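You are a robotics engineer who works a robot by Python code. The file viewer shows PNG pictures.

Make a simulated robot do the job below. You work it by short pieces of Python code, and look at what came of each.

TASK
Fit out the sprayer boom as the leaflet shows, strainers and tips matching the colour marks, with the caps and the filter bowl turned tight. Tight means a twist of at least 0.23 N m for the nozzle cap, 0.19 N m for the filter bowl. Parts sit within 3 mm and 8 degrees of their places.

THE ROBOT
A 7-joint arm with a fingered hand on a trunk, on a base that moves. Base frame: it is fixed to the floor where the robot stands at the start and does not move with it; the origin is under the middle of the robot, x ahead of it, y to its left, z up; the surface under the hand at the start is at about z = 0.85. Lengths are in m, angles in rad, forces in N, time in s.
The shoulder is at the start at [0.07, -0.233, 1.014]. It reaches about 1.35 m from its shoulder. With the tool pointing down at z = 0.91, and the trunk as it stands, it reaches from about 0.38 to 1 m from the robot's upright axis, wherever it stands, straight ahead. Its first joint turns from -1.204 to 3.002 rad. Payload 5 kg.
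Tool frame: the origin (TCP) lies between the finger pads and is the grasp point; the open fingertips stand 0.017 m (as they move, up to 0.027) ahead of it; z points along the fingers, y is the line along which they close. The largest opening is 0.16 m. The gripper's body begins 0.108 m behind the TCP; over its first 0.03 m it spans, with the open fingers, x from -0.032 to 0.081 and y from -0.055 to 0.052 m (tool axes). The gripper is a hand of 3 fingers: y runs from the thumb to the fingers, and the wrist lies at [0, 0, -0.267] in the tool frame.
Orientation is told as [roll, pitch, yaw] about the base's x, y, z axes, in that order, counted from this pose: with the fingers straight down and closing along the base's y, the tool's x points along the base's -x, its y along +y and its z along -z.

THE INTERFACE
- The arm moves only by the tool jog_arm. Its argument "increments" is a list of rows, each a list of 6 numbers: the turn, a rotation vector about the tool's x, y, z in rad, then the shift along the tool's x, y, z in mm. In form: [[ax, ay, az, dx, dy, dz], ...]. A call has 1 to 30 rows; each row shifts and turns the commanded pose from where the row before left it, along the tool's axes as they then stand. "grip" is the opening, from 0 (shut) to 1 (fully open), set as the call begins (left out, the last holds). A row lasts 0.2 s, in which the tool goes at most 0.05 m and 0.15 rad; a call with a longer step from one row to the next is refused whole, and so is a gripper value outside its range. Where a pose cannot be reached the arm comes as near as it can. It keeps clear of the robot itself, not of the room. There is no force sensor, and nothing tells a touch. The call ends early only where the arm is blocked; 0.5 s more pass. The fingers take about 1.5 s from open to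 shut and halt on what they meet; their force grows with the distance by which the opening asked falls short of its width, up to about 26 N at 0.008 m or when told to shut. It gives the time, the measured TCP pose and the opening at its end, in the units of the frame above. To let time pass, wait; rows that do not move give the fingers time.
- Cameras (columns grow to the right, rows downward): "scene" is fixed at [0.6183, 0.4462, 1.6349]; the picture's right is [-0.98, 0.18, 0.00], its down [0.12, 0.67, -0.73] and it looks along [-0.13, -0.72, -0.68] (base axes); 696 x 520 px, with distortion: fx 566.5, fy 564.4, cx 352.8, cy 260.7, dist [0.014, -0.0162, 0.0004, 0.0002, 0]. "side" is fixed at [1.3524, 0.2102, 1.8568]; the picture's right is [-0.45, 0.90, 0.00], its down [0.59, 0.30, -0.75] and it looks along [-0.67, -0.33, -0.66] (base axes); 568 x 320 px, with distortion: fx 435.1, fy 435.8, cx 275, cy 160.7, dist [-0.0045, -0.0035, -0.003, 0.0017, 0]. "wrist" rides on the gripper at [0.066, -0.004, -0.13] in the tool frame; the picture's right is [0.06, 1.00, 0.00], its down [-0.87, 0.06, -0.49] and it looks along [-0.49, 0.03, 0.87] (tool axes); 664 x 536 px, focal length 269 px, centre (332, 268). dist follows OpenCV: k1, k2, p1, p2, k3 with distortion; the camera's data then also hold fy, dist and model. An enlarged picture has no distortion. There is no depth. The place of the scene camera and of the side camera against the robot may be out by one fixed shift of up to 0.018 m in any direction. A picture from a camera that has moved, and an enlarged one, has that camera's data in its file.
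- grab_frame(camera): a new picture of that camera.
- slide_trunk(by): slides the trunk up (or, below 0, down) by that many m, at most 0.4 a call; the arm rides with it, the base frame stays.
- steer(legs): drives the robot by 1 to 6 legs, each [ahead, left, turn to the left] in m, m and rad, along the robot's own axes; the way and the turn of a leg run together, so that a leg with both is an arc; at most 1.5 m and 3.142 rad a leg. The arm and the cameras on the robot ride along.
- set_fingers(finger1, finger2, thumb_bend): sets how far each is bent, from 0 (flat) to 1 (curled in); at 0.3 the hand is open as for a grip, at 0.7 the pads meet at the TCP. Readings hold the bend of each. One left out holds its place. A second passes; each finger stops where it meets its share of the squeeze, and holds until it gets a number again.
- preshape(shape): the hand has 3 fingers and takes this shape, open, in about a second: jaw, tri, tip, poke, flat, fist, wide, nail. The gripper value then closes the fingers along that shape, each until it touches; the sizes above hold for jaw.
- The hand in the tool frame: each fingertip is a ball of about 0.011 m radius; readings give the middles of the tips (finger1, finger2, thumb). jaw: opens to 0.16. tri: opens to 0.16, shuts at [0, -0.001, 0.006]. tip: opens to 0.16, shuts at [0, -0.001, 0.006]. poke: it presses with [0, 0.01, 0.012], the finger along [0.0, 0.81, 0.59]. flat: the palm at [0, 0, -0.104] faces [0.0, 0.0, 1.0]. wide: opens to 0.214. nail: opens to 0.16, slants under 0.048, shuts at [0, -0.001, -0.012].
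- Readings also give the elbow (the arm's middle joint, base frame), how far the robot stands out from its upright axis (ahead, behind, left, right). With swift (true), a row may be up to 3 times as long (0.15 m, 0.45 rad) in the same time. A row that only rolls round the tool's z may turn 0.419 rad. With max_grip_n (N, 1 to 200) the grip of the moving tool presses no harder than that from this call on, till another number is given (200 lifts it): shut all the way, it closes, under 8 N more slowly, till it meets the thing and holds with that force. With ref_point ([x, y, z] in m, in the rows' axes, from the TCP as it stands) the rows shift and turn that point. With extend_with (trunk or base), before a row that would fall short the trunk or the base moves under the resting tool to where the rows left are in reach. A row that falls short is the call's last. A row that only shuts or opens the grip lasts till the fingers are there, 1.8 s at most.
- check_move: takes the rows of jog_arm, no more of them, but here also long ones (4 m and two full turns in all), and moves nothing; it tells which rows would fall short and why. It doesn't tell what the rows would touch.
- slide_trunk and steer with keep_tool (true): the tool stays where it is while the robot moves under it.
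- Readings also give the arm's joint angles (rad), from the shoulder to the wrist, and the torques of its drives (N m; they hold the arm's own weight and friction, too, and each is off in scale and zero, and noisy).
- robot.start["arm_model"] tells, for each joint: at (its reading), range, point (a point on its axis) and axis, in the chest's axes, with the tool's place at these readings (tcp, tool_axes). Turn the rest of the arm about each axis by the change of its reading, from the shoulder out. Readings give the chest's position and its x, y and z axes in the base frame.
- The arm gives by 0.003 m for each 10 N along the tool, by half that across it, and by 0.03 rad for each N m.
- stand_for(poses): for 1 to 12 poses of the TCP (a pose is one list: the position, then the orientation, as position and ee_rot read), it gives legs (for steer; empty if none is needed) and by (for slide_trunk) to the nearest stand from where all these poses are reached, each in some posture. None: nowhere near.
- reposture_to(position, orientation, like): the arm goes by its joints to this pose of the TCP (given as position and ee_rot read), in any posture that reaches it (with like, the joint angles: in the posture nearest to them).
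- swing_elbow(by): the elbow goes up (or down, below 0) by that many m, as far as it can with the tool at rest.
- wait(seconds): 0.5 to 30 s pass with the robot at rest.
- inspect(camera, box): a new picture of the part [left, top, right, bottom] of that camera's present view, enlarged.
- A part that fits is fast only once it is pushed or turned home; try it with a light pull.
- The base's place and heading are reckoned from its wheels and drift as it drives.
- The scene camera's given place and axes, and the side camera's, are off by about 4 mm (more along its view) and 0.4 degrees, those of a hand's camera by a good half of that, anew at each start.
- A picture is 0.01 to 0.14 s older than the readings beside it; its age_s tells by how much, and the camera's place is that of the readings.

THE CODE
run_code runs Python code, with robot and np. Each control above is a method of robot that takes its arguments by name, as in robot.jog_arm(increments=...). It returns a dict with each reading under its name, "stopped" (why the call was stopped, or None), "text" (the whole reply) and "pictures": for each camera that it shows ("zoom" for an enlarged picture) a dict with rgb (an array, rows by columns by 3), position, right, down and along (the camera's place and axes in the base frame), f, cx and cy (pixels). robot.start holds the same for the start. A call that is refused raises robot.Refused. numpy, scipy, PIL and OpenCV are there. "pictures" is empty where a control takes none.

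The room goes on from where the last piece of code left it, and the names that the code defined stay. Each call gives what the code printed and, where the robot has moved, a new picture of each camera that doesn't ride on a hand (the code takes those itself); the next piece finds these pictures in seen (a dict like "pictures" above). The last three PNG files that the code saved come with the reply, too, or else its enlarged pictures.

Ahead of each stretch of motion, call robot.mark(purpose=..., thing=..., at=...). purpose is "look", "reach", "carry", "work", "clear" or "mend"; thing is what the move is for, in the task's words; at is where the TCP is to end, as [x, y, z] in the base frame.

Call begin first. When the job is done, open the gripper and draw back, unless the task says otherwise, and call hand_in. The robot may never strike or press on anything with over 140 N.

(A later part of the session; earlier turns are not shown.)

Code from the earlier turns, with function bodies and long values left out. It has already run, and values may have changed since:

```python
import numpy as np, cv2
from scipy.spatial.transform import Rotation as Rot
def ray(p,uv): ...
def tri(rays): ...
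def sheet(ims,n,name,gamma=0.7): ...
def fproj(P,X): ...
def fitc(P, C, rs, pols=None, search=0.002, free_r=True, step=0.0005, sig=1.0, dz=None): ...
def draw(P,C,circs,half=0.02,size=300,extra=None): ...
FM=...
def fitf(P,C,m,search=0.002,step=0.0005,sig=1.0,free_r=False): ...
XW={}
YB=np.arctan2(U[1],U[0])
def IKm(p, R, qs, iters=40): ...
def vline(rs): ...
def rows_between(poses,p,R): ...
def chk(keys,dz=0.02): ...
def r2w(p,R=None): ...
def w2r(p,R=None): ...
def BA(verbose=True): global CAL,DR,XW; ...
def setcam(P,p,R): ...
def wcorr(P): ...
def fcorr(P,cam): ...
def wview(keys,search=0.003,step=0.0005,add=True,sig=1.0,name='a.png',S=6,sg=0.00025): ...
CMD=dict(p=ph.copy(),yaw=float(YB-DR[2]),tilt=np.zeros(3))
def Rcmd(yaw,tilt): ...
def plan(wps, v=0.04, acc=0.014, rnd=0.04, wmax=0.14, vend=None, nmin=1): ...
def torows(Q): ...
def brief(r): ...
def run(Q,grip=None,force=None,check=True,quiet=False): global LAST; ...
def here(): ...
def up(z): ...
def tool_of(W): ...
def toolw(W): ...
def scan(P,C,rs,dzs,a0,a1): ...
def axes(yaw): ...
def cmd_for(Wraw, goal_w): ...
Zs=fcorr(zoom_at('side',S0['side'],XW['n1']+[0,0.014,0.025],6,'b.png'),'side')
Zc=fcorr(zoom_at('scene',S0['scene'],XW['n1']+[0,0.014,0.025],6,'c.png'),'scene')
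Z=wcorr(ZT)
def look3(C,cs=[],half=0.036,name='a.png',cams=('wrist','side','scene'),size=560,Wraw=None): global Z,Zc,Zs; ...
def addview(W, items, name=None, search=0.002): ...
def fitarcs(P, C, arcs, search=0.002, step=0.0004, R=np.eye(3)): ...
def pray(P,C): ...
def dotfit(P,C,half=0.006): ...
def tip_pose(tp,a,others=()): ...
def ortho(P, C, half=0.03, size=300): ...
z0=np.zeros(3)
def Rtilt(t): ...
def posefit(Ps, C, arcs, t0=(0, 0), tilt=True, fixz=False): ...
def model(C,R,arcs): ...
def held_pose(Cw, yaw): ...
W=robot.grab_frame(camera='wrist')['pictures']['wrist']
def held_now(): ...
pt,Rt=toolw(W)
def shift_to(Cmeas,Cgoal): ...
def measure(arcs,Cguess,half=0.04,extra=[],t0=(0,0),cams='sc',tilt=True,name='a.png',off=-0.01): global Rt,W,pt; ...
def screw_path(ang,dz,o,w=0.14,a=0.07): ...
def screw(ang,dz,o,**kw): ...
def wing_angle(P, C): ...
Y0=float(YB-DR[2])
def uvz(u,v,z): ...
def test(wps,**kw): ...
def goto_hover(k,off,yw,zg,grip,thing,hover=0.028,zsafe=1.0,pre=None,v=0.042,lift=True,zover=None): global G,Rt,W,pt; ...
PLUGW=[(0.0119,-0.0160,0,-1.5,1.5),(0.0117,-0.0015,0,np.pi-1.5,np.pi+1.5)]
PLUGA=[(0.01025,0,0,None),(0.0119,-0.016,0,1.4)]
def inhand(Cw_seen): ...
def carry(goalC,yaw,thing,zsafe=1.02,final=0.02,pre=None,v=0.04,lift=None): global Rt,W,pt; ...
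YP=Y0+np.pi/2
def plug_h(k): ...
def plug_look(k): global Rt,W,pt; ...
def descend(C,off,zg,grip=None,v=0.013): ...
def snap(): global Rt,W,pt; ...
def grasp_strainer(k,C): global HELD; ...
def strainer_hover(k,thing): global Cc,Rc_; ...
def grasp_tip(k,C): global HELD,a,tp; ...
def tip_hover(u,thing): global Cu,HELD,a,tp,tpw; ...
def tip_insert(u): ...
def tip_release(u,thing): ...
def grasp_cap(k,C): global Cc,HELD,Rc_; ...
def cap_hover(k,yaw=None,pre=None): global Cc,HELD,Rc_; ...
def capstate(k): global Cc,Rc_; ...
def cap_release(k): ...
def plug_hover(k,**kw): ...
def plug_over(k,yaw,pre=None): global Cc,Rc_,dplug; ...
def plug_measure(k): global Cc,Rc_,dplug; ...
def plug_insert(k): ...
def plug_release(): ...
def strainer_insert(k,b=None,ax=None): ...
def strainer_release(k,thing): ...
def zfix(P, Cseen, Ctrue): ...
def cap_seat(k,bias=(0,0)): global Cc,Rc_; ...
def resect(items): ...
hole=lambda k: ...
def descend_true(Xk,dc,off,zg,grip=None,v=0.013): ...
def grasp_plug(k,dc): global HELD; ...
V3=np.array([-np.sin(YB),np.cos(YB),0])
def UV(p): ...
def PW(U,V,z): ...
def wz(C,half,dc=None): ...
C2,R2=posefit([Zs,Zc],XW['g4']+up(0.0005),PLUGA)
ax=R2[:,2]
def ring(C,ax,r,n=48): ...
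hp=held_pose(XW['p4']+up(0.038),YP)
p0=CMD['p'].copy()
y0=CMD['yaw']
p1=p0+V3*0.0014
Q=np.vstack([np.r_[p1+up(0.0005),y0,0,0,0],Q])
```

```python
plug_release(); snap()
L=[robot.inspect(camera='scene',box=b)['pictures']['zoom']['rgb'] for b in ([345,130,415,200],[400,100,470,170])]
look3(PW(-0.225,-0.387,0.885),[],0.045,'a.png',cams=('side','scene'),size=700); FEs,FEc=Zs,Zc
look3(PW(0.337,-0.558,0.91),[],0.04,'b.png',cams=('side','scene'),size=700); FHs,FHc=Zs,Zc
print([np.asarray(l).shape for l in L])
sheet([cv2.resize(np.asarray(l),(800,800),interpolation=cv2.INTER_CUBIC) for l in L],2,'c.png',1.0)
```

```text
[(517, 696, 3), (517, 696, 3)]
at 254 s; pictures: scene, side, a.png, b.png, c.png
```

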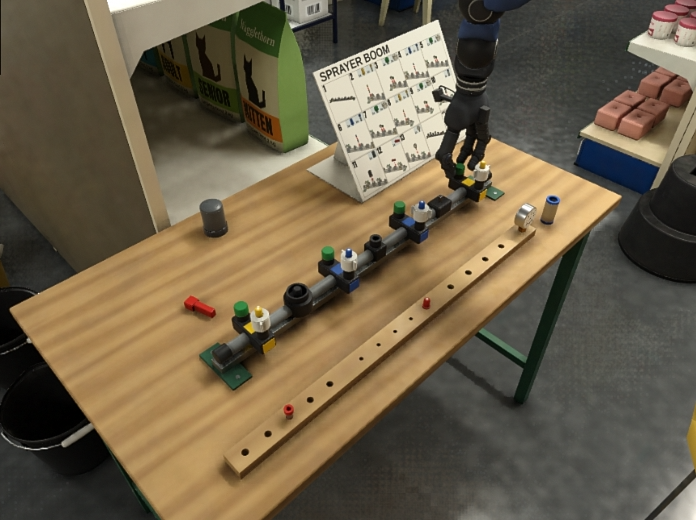

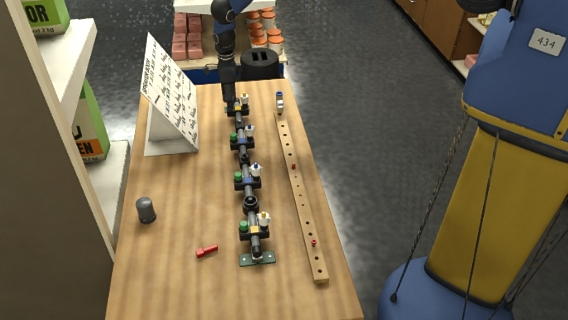

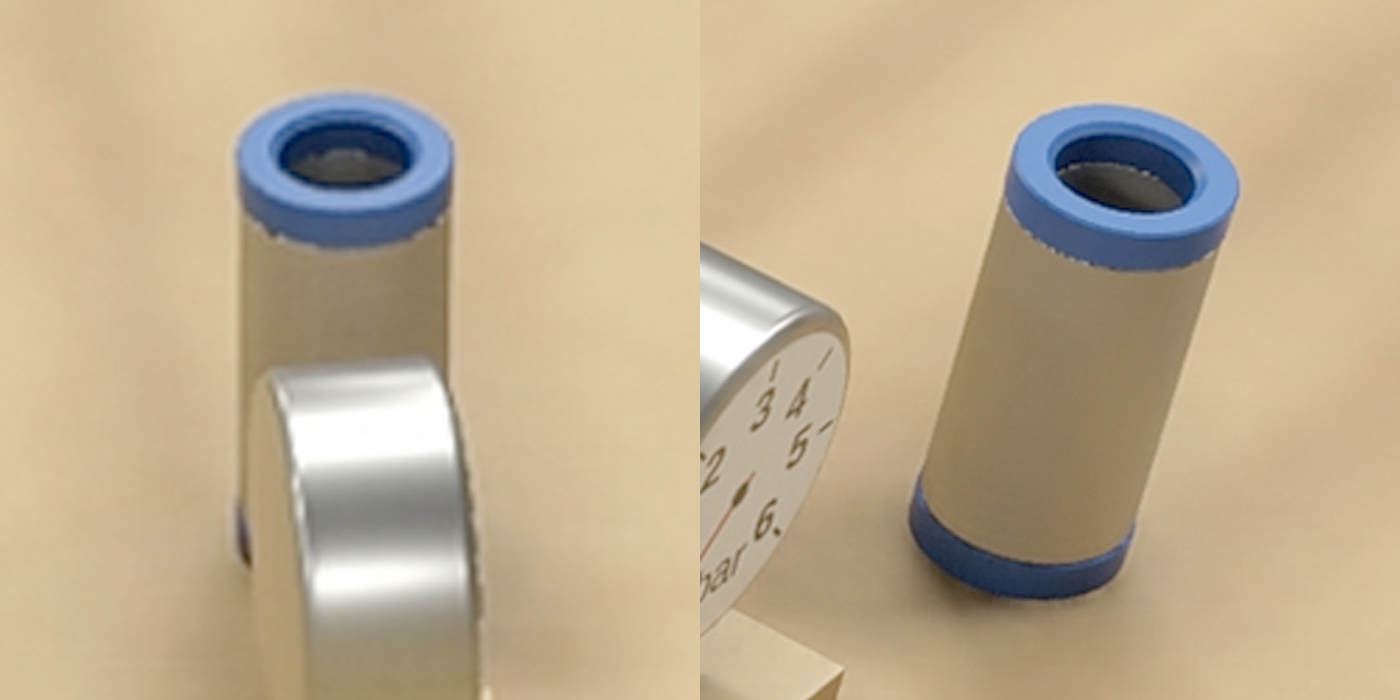

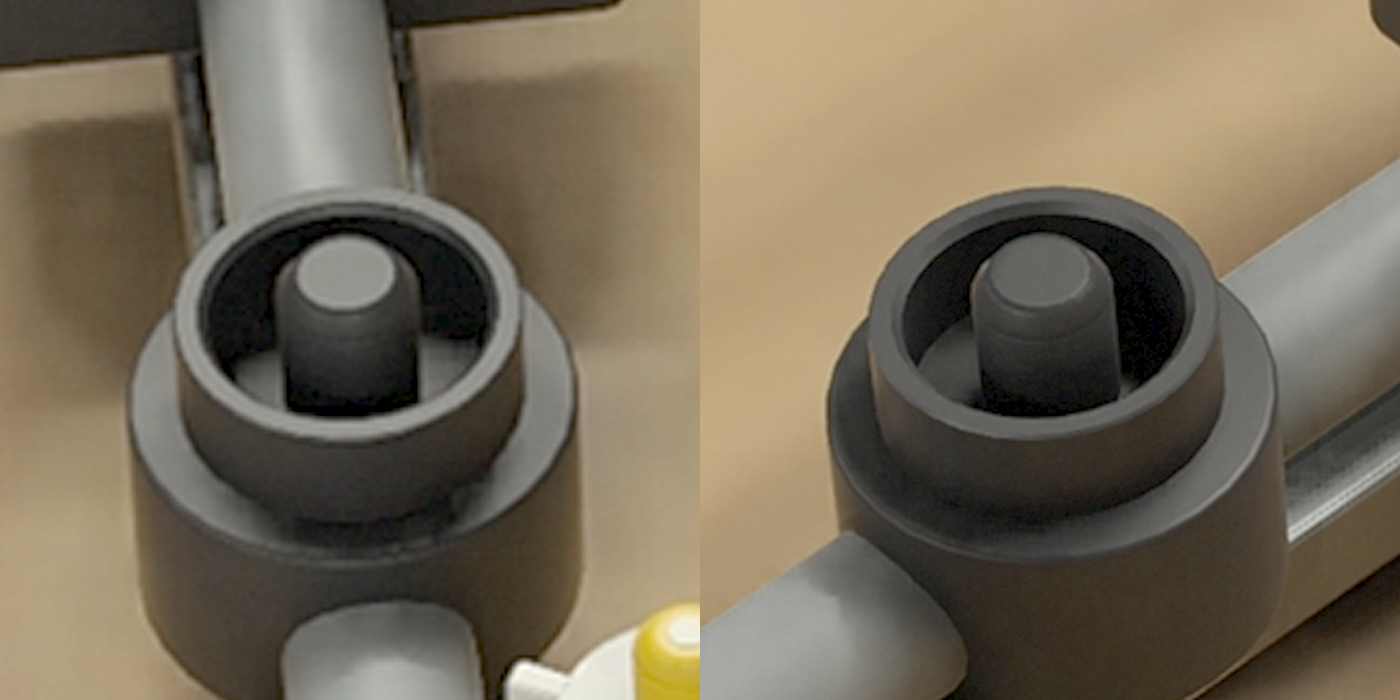

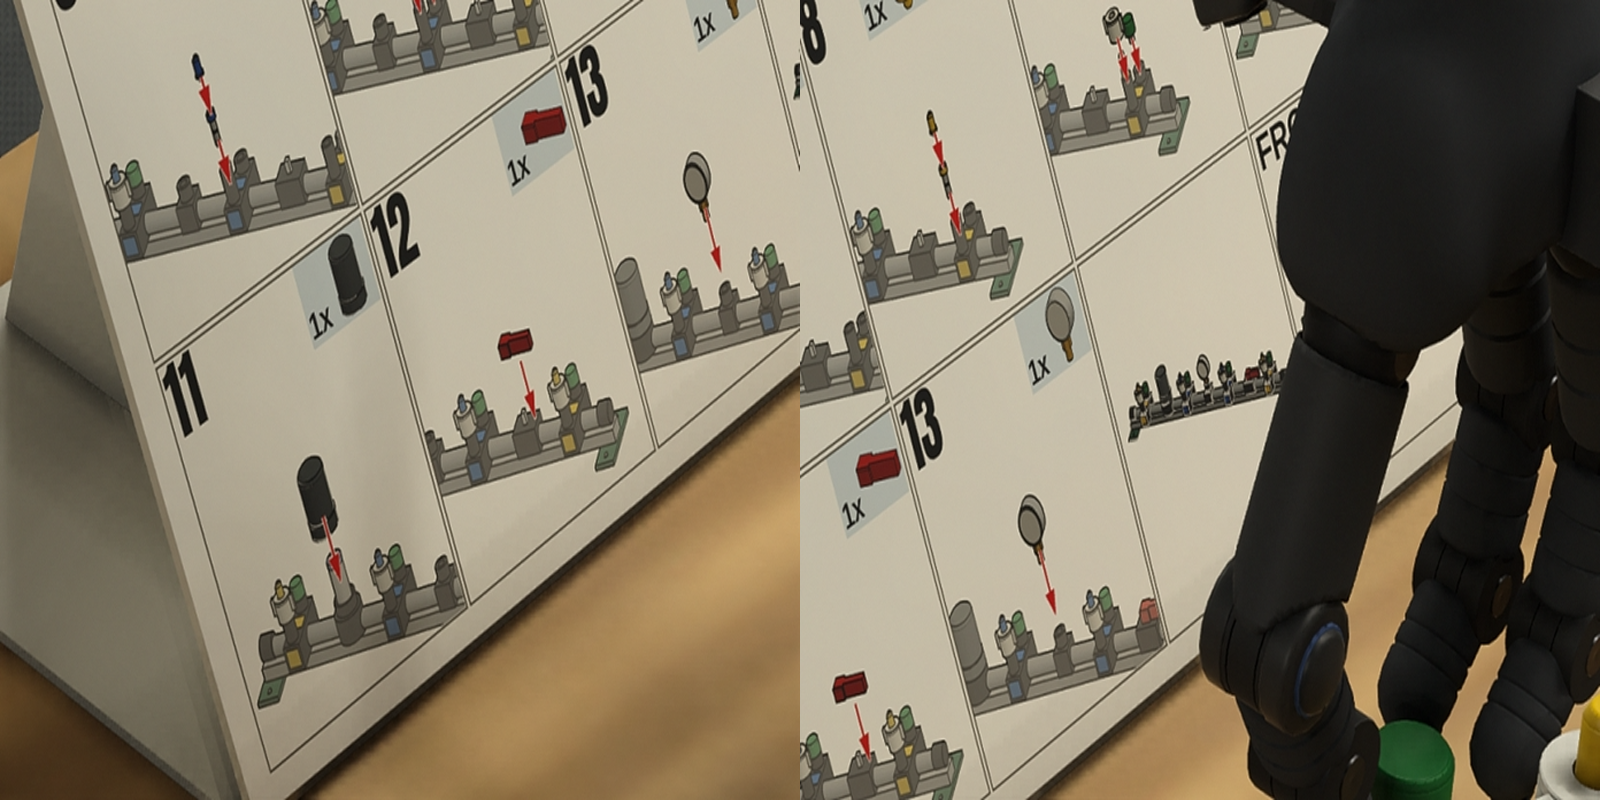

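```python
def px2uv(P,C,half,size,xy):
    uv=fproj(P,C)[0]; d=np.dot(np.array(C)-P['position'],P['along']); s=size/2/(half*P['f']/d)
    return uv+(np.array(xy,float)-size/2)/s
def tri2(Ps,C,half,size,xys):
    return tri([ray(P,px2uv(P,C,half,size,xy)) for P,xy in zip(Ps,xys)])
Cfe=PW(-0.225,-0.387,0.885); Cfh=PW(0.337,-0.558,0.91)
fe0,e=tri2((FEs,FEc),Cfe,0.045,700,[(345,152),(426,172)]); print(UV(fe0),e)
sp0,e=tri2((FHs,FHc),Cfh,0.04,700,[(345,274),(340,271)]); print(UV(sp0),e)
rim0,e=tri2((FHs,FHc),Cfh,0.04,700,[(348,312),(344,311)]); print(UV(rim0),e)
def fit2(Ps,C,r,pol,search=0.002):
    o=[fitc(P,C,r,pol,search,True) for P in Ps]
    c,e=tri([pray(P,x[0]) for P,x in zip(Ps,o)]); print(UV(c),np.round(np.array(e)*1000,2),[np.round(np.array(x[1])*1000,2) for x in o]); return c
fe=fit2((FEs,FEc),fe0,[0.0138,0.0087],[0,1])
sp=fit2((FHs,FHc),sp0,[0.0055],[0])
rim=fit2((FHs,FHc),rim0,[0.0198,0.0165],[0,1])
```

```text
[-0.2319 -0.3868  0.9102] [0.00023258177462732982, 0.00023258177462715408]
[ 0.3372 -0.5582  0.9229] [6.793279539460783e-05, 6.793279539441926e-05]
[ 0.3372 -0.5581  0.9165] [3.7628801364509827e-06, 3.762880136374396e-06]
[-0.2319 -0.3869  0.9101] [0.19 0.19] [array([13.64,  8.74]), array([13.92,  8.61])]
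[ 0.3372 -0.5581  0.9232] [0.06 0.06] [array([5.59]), array([5.73])]
[ 0.3372 -0.558   0.9166] [0.25 0.25] [array([19.62, 17.11]), array([20.03, 16.1 ])]
at 254 s; pictures: none, as the robot has not moved
```

```python
rs=np.arange(0.006,0.029,0.0002)
print('housing near',scan(FHc,rim,rs,np.arange(-0.02,0.001,0.0003),-1.3,1.3))
print('housing far',scan(FHc,rim,rs,np.arange(-0.026,0.001,0.0003),np.pi-1.2,np.pi+1.2))
print('housing far side',scan(FHs,rim,rs,np.arange(-0.026,0.001,0.0003),np.pi-1.2,np.pi+1.2))
print('fe near',scan(FEc,fe,np.arange(0.011,0.016,0.0002),np.arange(-0.064,0.001,0.0003),-1.4,1.4))
print('fe inner',scan(FEc,fe,np.arange(0.006,0.011,0.0002),np.arange(-0.008,0.001,0.0003),np.pi-1.2,np.pi+1.2))
Cb=PW(0.306,-0.868,0.89)
look3(Cb,[],0.05,'b.png',cams=('side','scene'),size=800); BWs,BWc=Zs,Zc
cs=[(rim,.020),(rim,.016),(rim-up(.014),.020),(rim-up(.014),.026),(sp,.0056),(sp-up(.004),.008),(rim-up(.018),.016),(rim-up(.018),.008)]
sheet([draw(P,Cfh,cs,0.04,700) for P in (FHs,FHc)]+[draw(P,Cfe,[(fe,.0138),(fe,.0087),(fe-up(.0595),.0138)],0.045,700) for P in (FEs,FEc)],2,'a.png',0.5)
```

```text
housing near [(np.float64(16.2), np.float64(-0.5), np.float64(1.52)), (np.float64(8.6), np.float64(-8.9), np.float64(1.13)), (np.float64(19.8), np.float64(-0.2), np.float64(1.09)), (np.float64(9.8), np.float64(-7.7), np.float64(1.09)), (np.float64(10.6), np.float64(-6.8), np.float64(1.09))]
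housing far [(np.float64(16.0), np.float64(-0.5), np.float64(1.53)), (np.float64(20.2), np.float64(-0.2), np.float64(1.5)), (np.float64(6.0), np.float64(-23.6), np.float64(1.02)), (np.float64(26.0), np.float64(-14.3), np.float64(0.92)), (np.float64(22.4), np.float64(-7.4), np.float64(0.89))]
housing far side [(np.float64(17.4), np.float64(0.1), np.float64(1.72)), (np.float64(6.0), np.float64(-23.6), np.float64(1.54)), (np.float64(18.8), np.float64(-3.5), np.float64(1.5)), (np.float64(10.0), np.float64(0.7), np.float64(1.4)), (np.float64(22.2), np.float64(-7.4), np.float64(1.4))]
fe near [(np.float64(14.4), np.float64(0.8), np.float64(1.42)), (np.float64(14.0), np.float64(-59.2), np.float64(1.35)), (np.float64(13.0), np.float64(-53.8), np.float64(1.32)), (np.float64(14.0), np.float64(-5.2), np.float64(1.31)), (np.float64(11.0), np.float64(0.8), np.float64(0.79))]
fe inner [(np.float64(8.6), np.float64(-0.5), np.float64(1.64)), (np.float64(9.6), np.float64(0.7), np.float64(1.26)), (np.float64(6.6), np.float64(-3.5), np.float64(1.09)), (np.float64(8.6), np.float64(-5.0), np.float64(1.08)), (np.float64(6.0), np.float64(-8.0), np.float64(0.87))]
at 254 s; pictures: b.png, a.png
```

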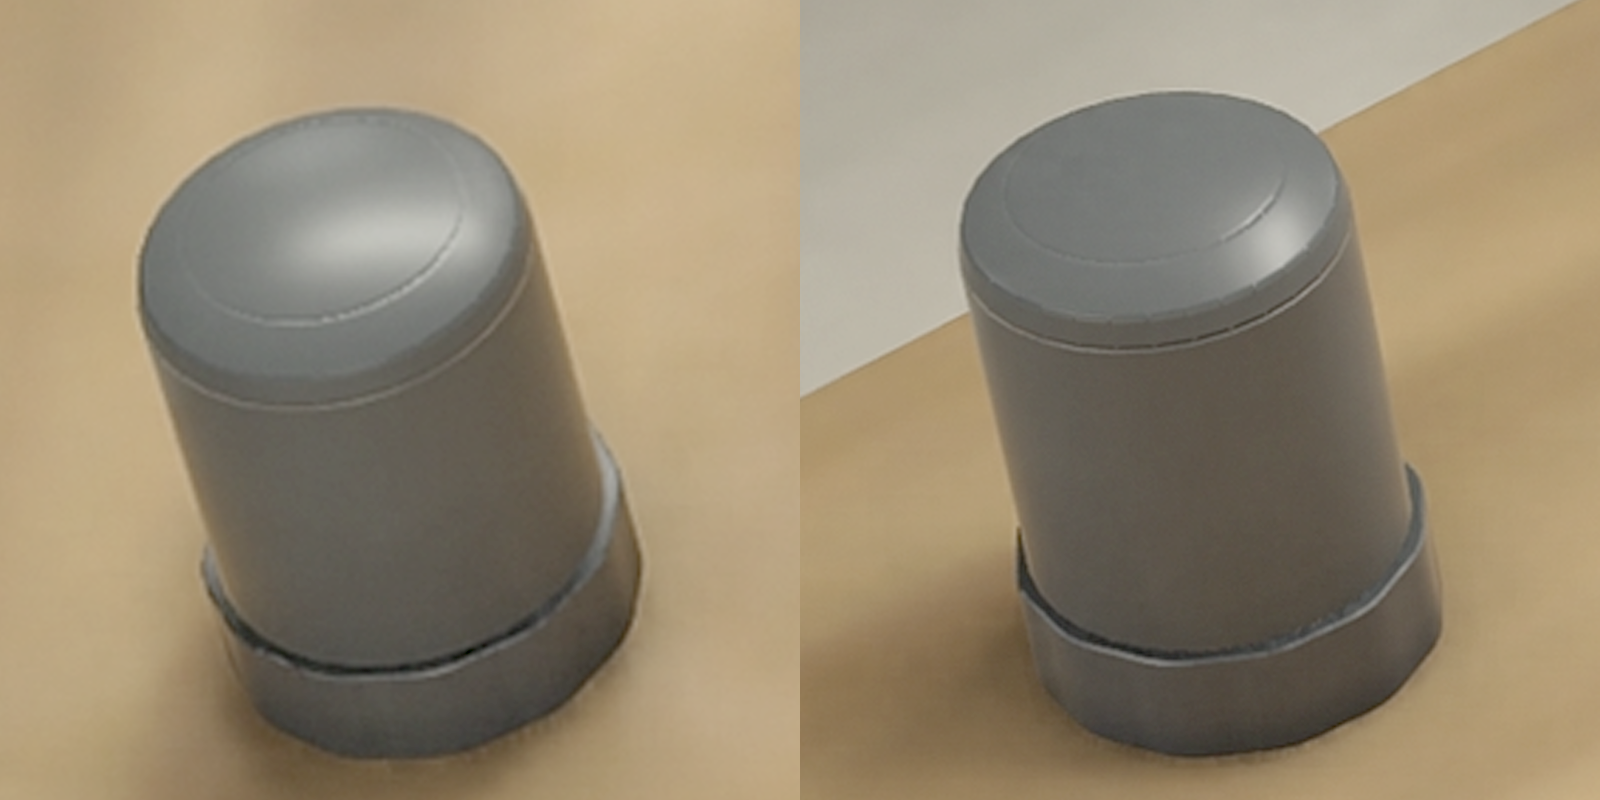

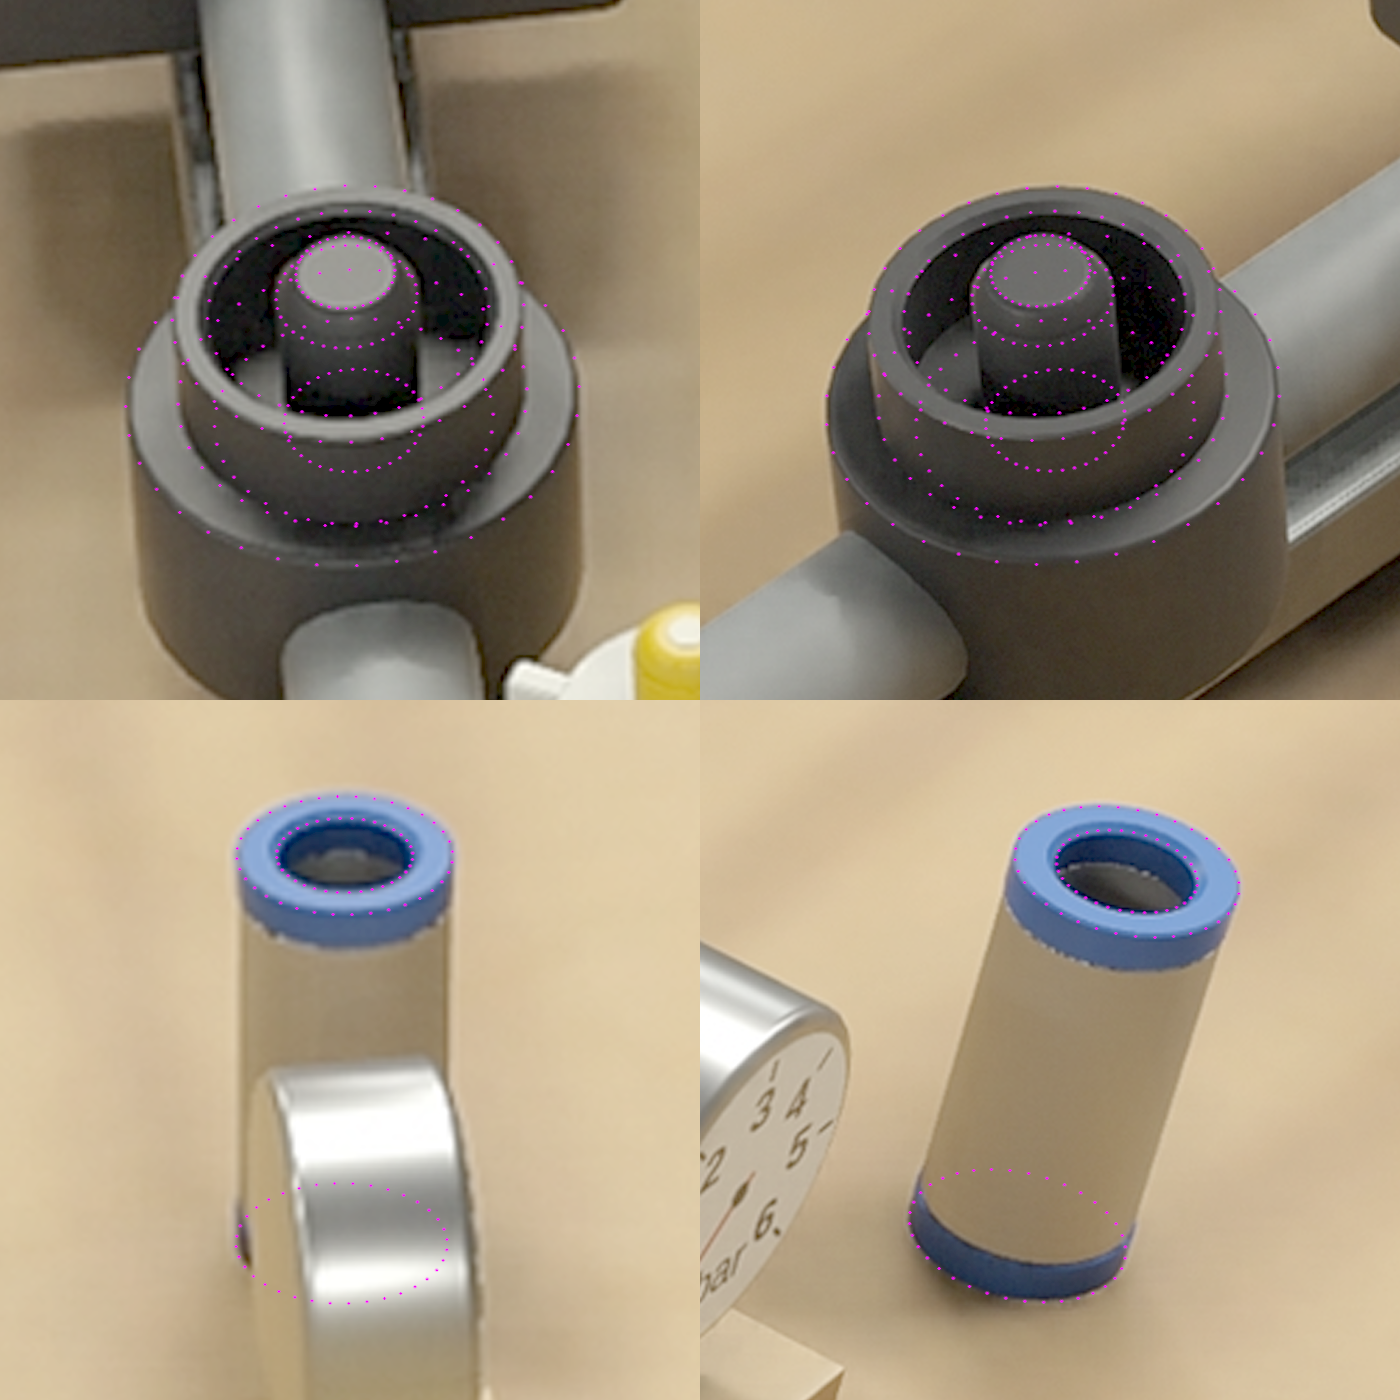

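```python
XW['fe']=np.r_[fe[:2],0.9107]; XW['fh']=np.r_[(sp[:2]+rim[:2])/2,0.917]
b0,e=tri2((BWs,BWc),Cb,0.05,800,[(323,222),(345,179)]); print(UV(b0),e)
bw=fit2((BWs,BWc),b0,[0.0178],[0],0.001)
for P in (BWs,BWc):
    print([tuple(map(float,x)) for x in scan(P,bw,np.arange(0.022,0.029,0.0002),np.arange(-0.076,0.001,0.0003),-1.4,1.4)])
Cg=PW(-0.135,-0.398,0.90)
look3(Cg,[],0.05,'b.png',cams=('side','scene'),size=800); GAs,GAc=Zs,Zc
sheet([draw(P,Cb,[(bw,.0178),(bw-up(.0073),.0245),(bw-up(.056),.027),(np.r_[bw[:2],0.8508],.027)],0.05,800) for P in (BWs,BWc)],2,'a.png',0.5)
```

```text
[ 0.3054 -0.8712  0.9224] [0.0001055271813169419, 0.00010552718131709946]
[ 0.305  -0.8716  0.9228] [0.47 0.47] [array([18.03]), array([17.97])]
[(25.6, -55.9, 1.09), (23.4, -58.6, 1.07), (26.0, -72.1, 1.06), (24.4, -57.4, 1.06), (23.8, -56.2, 1.02)]
[(25.6, -72.4, 1.17), (25.2, -56.5, 1.16), (23.6, -58.0, 1.03), (24.6, -58.3, 1.02), (22.6, -4.3, 0.87)]
at 254 s; pictures: b.png, a.png
```

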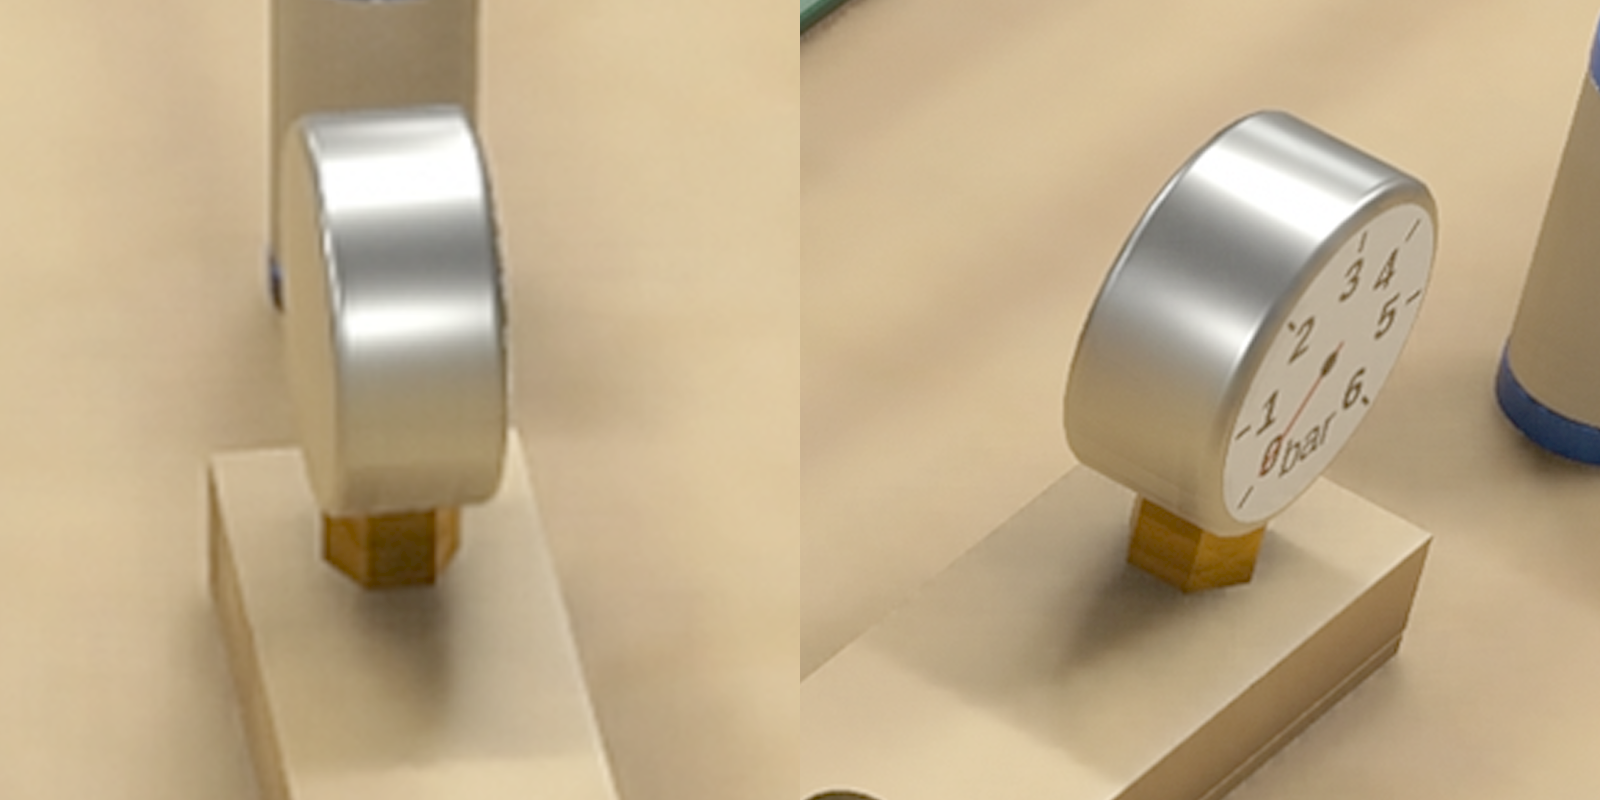

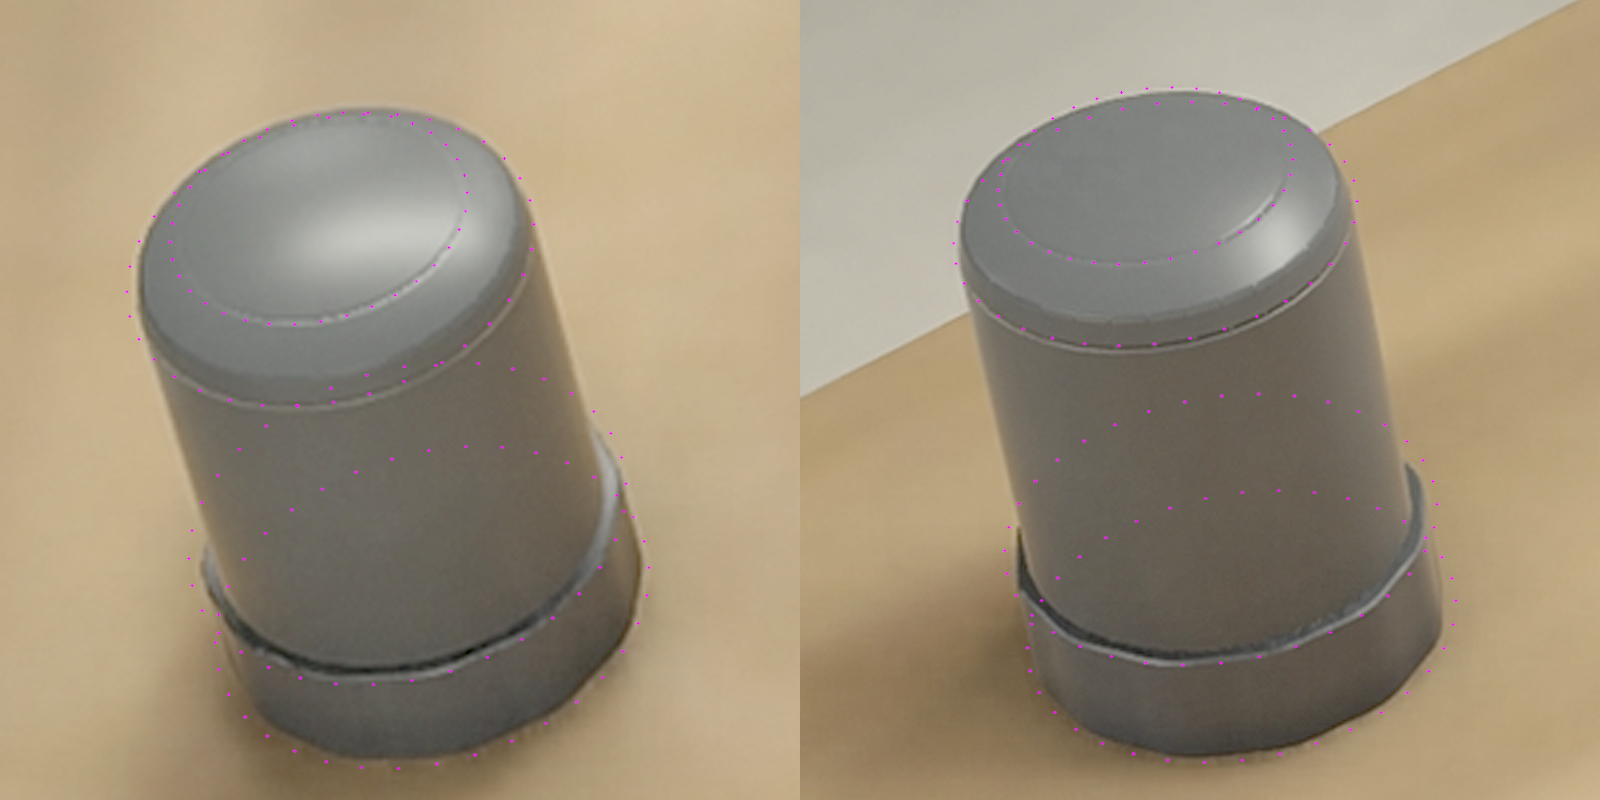

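```python
XW['bw']=np.r_[(bw[:2]+b0[:2])/2,0.9228]
FM['f']=[(0.0139,-0.0003,0),(0.0086,-0.001,1)]
FEOFF=np.array([-0.0005,0.0026,0])
C=goto_hover('fe',FEOFF,YB,0.9050,0.27,'filter element',hover=0.032,zsafe=1.0,zover=1.0)
```

```text
rows 17
t 258.4 stop None err [ 0.4 -1.  -0.3] rot [-0.004, 0.0, 0.606] w 0.0434 bend [0.59, 0.59, 0.59] 
   tips [[0.0151, 0.0327, 0.006], [-0.0149, 0.033, 0.0057], [0.0004, -0.0342, 0.0051]] 
   q [1.279, 2.224, -2.0, 1.838, -0.883, 0.002, -1.232] tq [-22.25, 22.42, 10.34, -0.58, -0.04, -0.05, 0.18] trunk [-0.885, 0.055]
    ["joints allow a turn about the tool's z of: [4.363, -1.92]"]
seen-model [0.28 0.48 0.  ] in tool [-1.64  3.6  25.68] tool-goal [-0.16 -0.94 31.38]
at 258 s; pictures: scene, side, a.png
```

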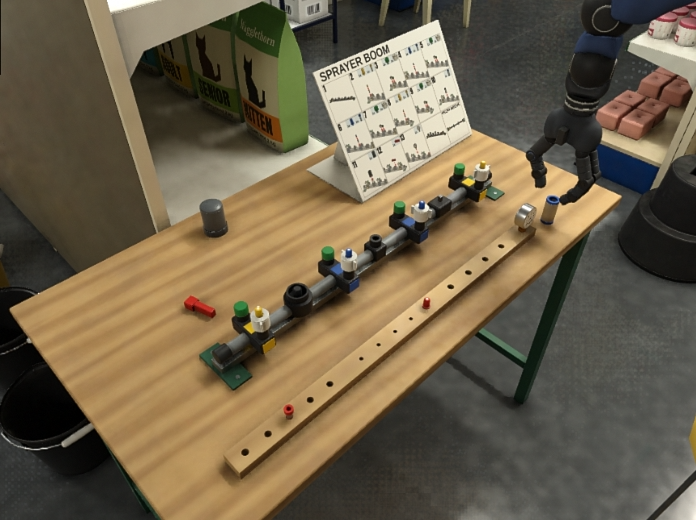

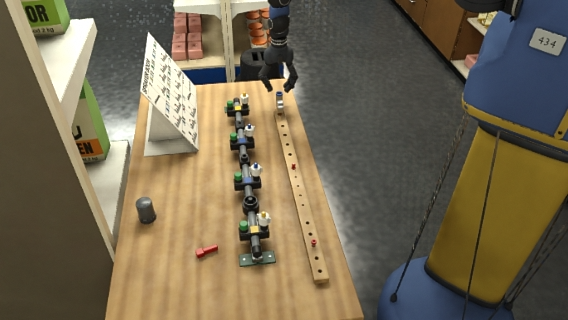

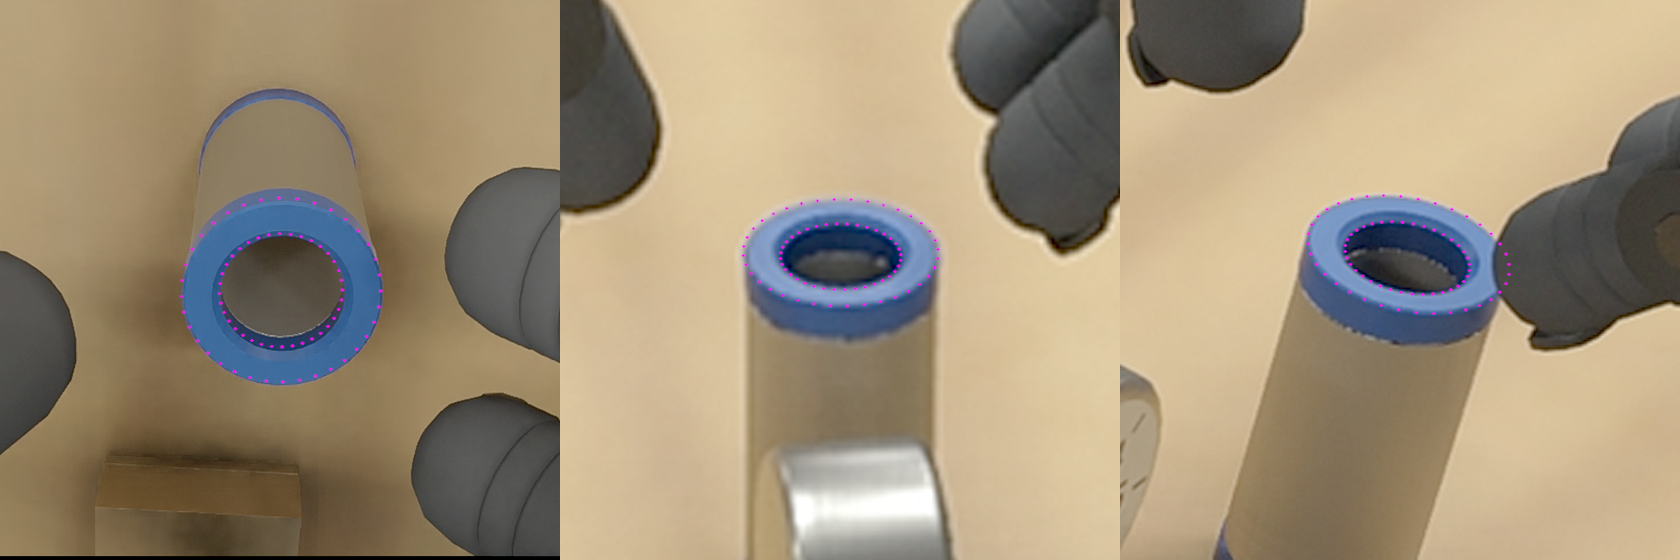

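```python
GA2=wz(PW(-0.135,-0.398,0.895),0.04); WFE=W
descend(C,FEOFF,0.9050)
run(here(),grip=0,force=12)
FEA=[(0.0139,-0.0004,0,None),(0.0086,-0.001,1,None),(0.014,-0.0058,0,1.4),(0.014,-0.0598,0,1.4),(0.0133,-0.0542,0,1.4)]
Cc,Rc_=measure(FEA,XW['fe'].copy(),0.045,cams='wsc')
Cw,_,_=fitf(Z,Cc,FM['f'],0.002)
print('moved',np.round((Cc-XW['fe'])*1000,1),'axis',Rc_[:,2],'in tool',np.round(Rt.T@(Cw-pt)*1000,1))
```

```text
corr [0.44 1.43] zerr -0.5
t 260.1 stop None err [-1.  -1.5 -0.4] rot [-0.004, 0.0, 0.606] w 0.0434 bend [0.59, 0.59, 0.59] 
   tips [[0.0151, 0.0327, 0.006], [-0.0149, 0.033, 0.0057], [0.0004, -0.0342, 0.0051]] 
   q [1.306, 2.194, -2.072, 1.81, -0.834, -0.012, -1.236] tq [-20.73, 22.09, 10.32, -0.25, 0.15, 0.06, 0.1] trunk [-0.885, 0.055]
    ["joints allow a turn about the tool's z of: [4.363, -1.92]"]
t 261.6 stop None err [-1.  -1.4 -0.4] rot [-0.004, 0.0, 0.606] w 0.0175 bend [0.66, 0.65, 0.66] 
   tips [[0.0148, 0.0186, 0.0066], [-0.0152, 0.0213, 0.0057], [0.0001, -0.0201, 0.0044]] 
   q [1.306, 2.194, -2.072, 1.81, -0.834, -0.012, -1.236] tq [-20.2, 20.29, 10.45, 0.02, 0.29, -0.07, 0.22] trunk [-0.885, 0.055]
    ["joints allow a turn about the tool's z of: [4.363, -1.92]"]
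moved [0.6 0.8 0.5] axis [0.0002 0.011  0.9999] in tool [-1.5  2.4 -7.1]
at 262 s; pictures: scene, side, a.png
```

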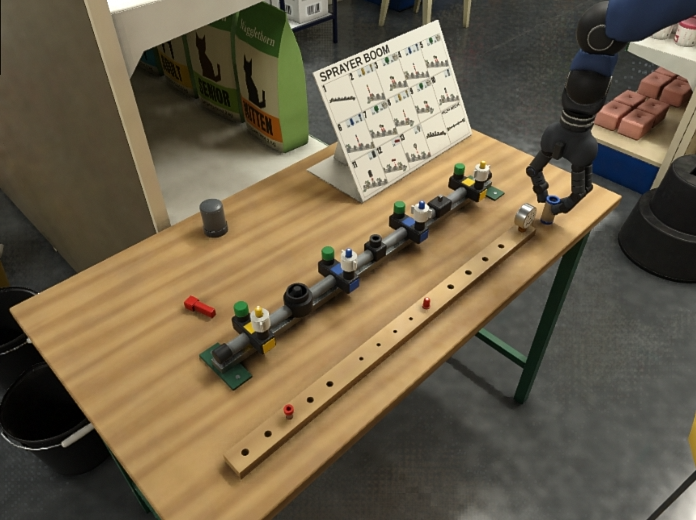

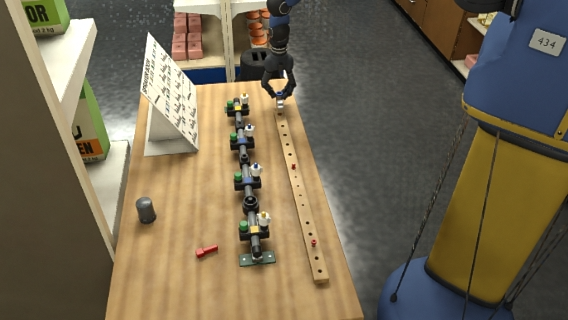

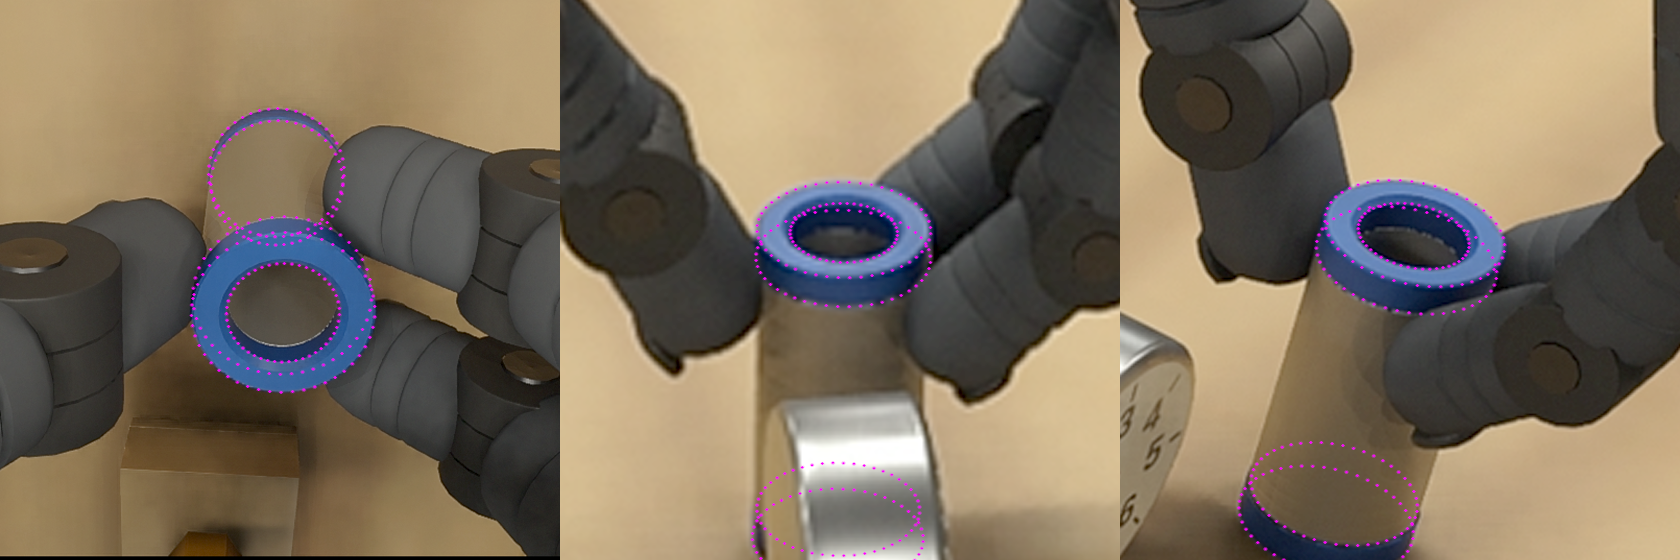

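```python
HELD=dict(o=Rt.T@(Cw-pt),a=np.array([0,0,-1.]))
goal=np.r_[XW['fh'][:2],0.992]
carry(goal,Y0,'filter element',zsafe=1.048,final=0.033,v=0.045)
snap(); Cg,t0=held_now()
Cc,Rc_=measure(FEA,Cg,0.05,[(XW['fh'],.02),(sp,.0056)],t0=t0,cams='sc',off=-0.04)
b=Cc-Rc_[:,2]*0.06
print('top',np.round((Cc-XW['fh'])*1000,1),'bottom',np.round((b-XW['fh'])*1000,1),'axis',Rc_[:,2],'pred',np.round((held_now()[0]-XW['fh'])*1000,1))
```

```text
rows 22
t 267.1 stop None err [-0.3  0.   0.7] rot [0.004, 0.001, 0.606] w 0.0165 bend [0.67, 0.65, 0.66] 
   tips [[0.015, 0.0167, 0.0061], [-0.0147, 0.0196, 0.0064], [0.0, -0.0188, 0.0036]] 
   q [1.148, 1.388, -1.421, 1.929, -1.349, -0.166, -0.293] tq [28.72, 26.89, 12.93, 3.22, 0.09, 0.01, 0.15] trunk [-0.885, 0.055]
    ["joints allow a turn about the tool's z of: [3.316, -2.618]"]
top [ 0.1 -0.1 73.8] bottom [ 1.  -1.6 13.9] axis [-0.0145  0.0249  0.9996] pred [ 0.3 -1.3 73.5]
at 267 s; pictures: scene, side, a.png
```

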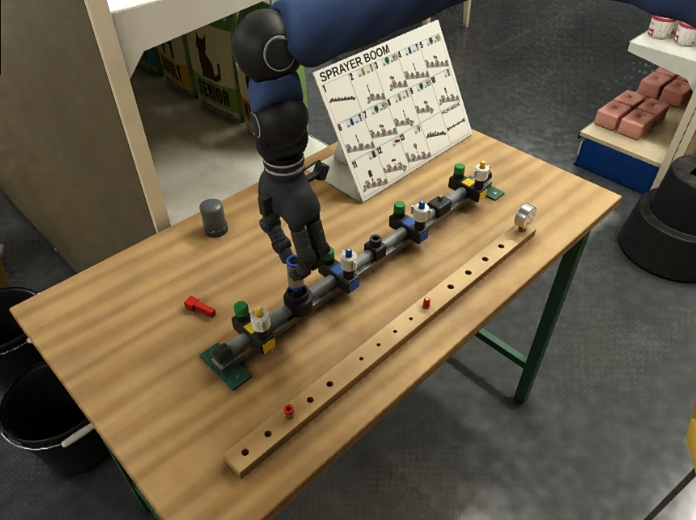

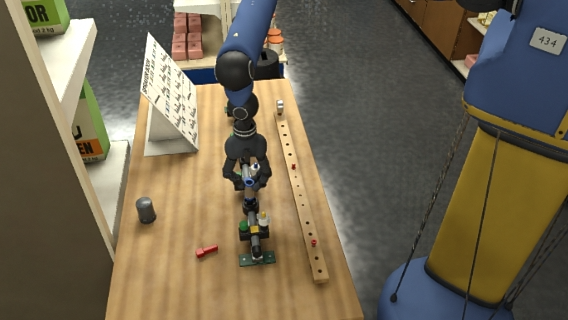

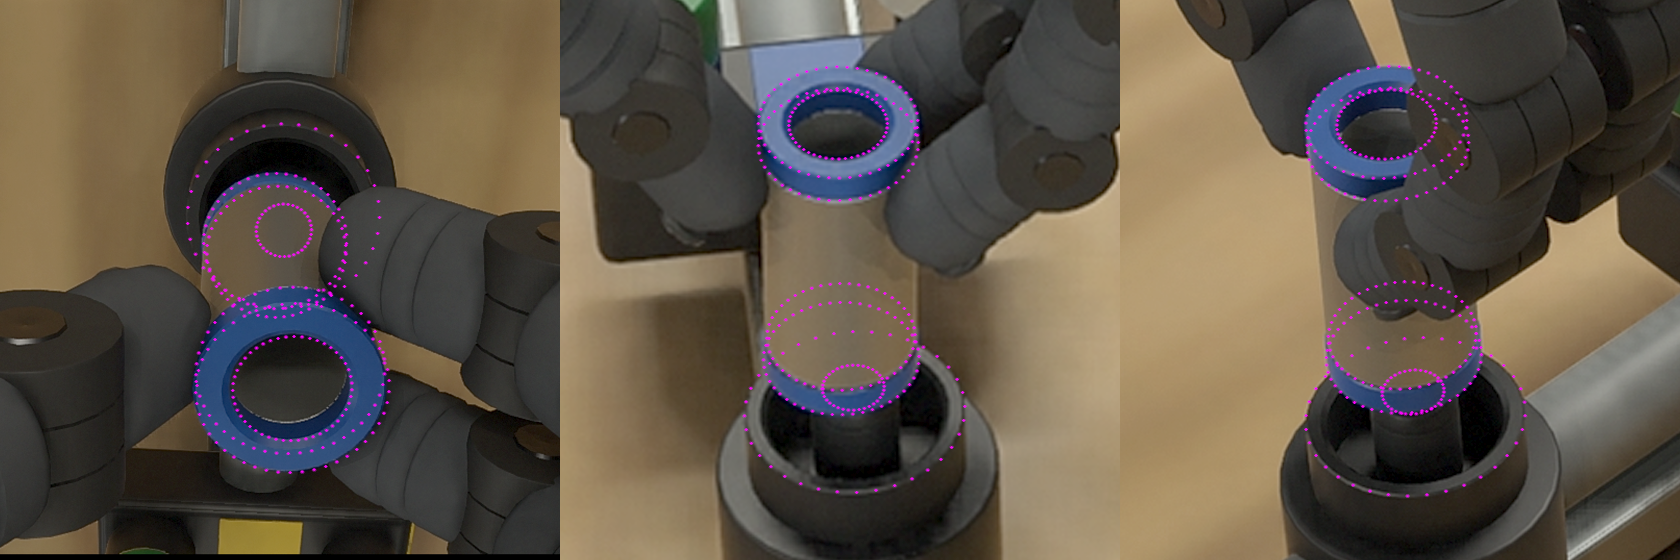

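```python
def aim(b,ax,target,thr=0.012):
    # command that makes the held part's axis upright and puts its point b over target (table frame); keeps the height of b
    t=np.cross(ax,[0,0,1.]); t=t if np.linalg.norm(t)>thr else t*0
    Rr=Rot.from_rotvec(t).as_matrix(); br=w2r(b)
    p1=br+Rr@(CMD['p']-br)+np.r_[(target-b)[:2],0]; tl=Rot.from_matrix(Rr@Rot.from_rotvec(CMD['tilt']).as_matrix()).as_rotvec()
    return p1,tl
p1,tl=aim(b,Rc_[:,2],XW['fh']); y=CMD['yaw']; dz=XW['fh'][2]-0.018-b[2]-0.0012
print(np.round((p1-CMD['p'])*1000,2),tl,dz)
run(plan([(p1-up(0.006),y,tl),(p1+up(dz),y,tl)],v=0.008,acc=0.004,rnd=0.002,wmax=0.03))
FET=[(0.0139,-0.0004,0,None),(0.0086,-0.001,1,None),(0.014,-0.0058,0,1.4)]
Cc,Rc_=measure(FET,XW['fh']+up(0.042),0.045,[(XW['fh'],.02)],cams='sc',tilt=False,off=-0.025)
print('top',np.round((Cc-XW['fh'])*1000,1))
```

```text
[-0.22  0.27 -0.04] [0.0249 0.0145 0.    ] -0.03305930322079333
t 268.5 stop None err [ 0.9 -0.5  3.4] rot [0.03, -0.006, 0.606] w 0.017 bend [0.67, 0.65, 0.66] 
   tips [[0.015, 0.0167, 0.0061], [-0.0147, 0.0196, 0.0064], [0.0, -0.0188, 0.0036]] 
   q [1.11, 1.372, -1.431, 1.883, -1.302, -0.154, -0.326] tq [25.14, 25.09, 10.59, 2.89, 0.69, 0.03, 0.25] trunk [-0.891, 0.049]
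    ["joints allow a turn about the tool's z of: [3.316, -2.618]"]
top [-0.3  0.5 46.2]
at 269 s; pictures: scene, side, a.png
```

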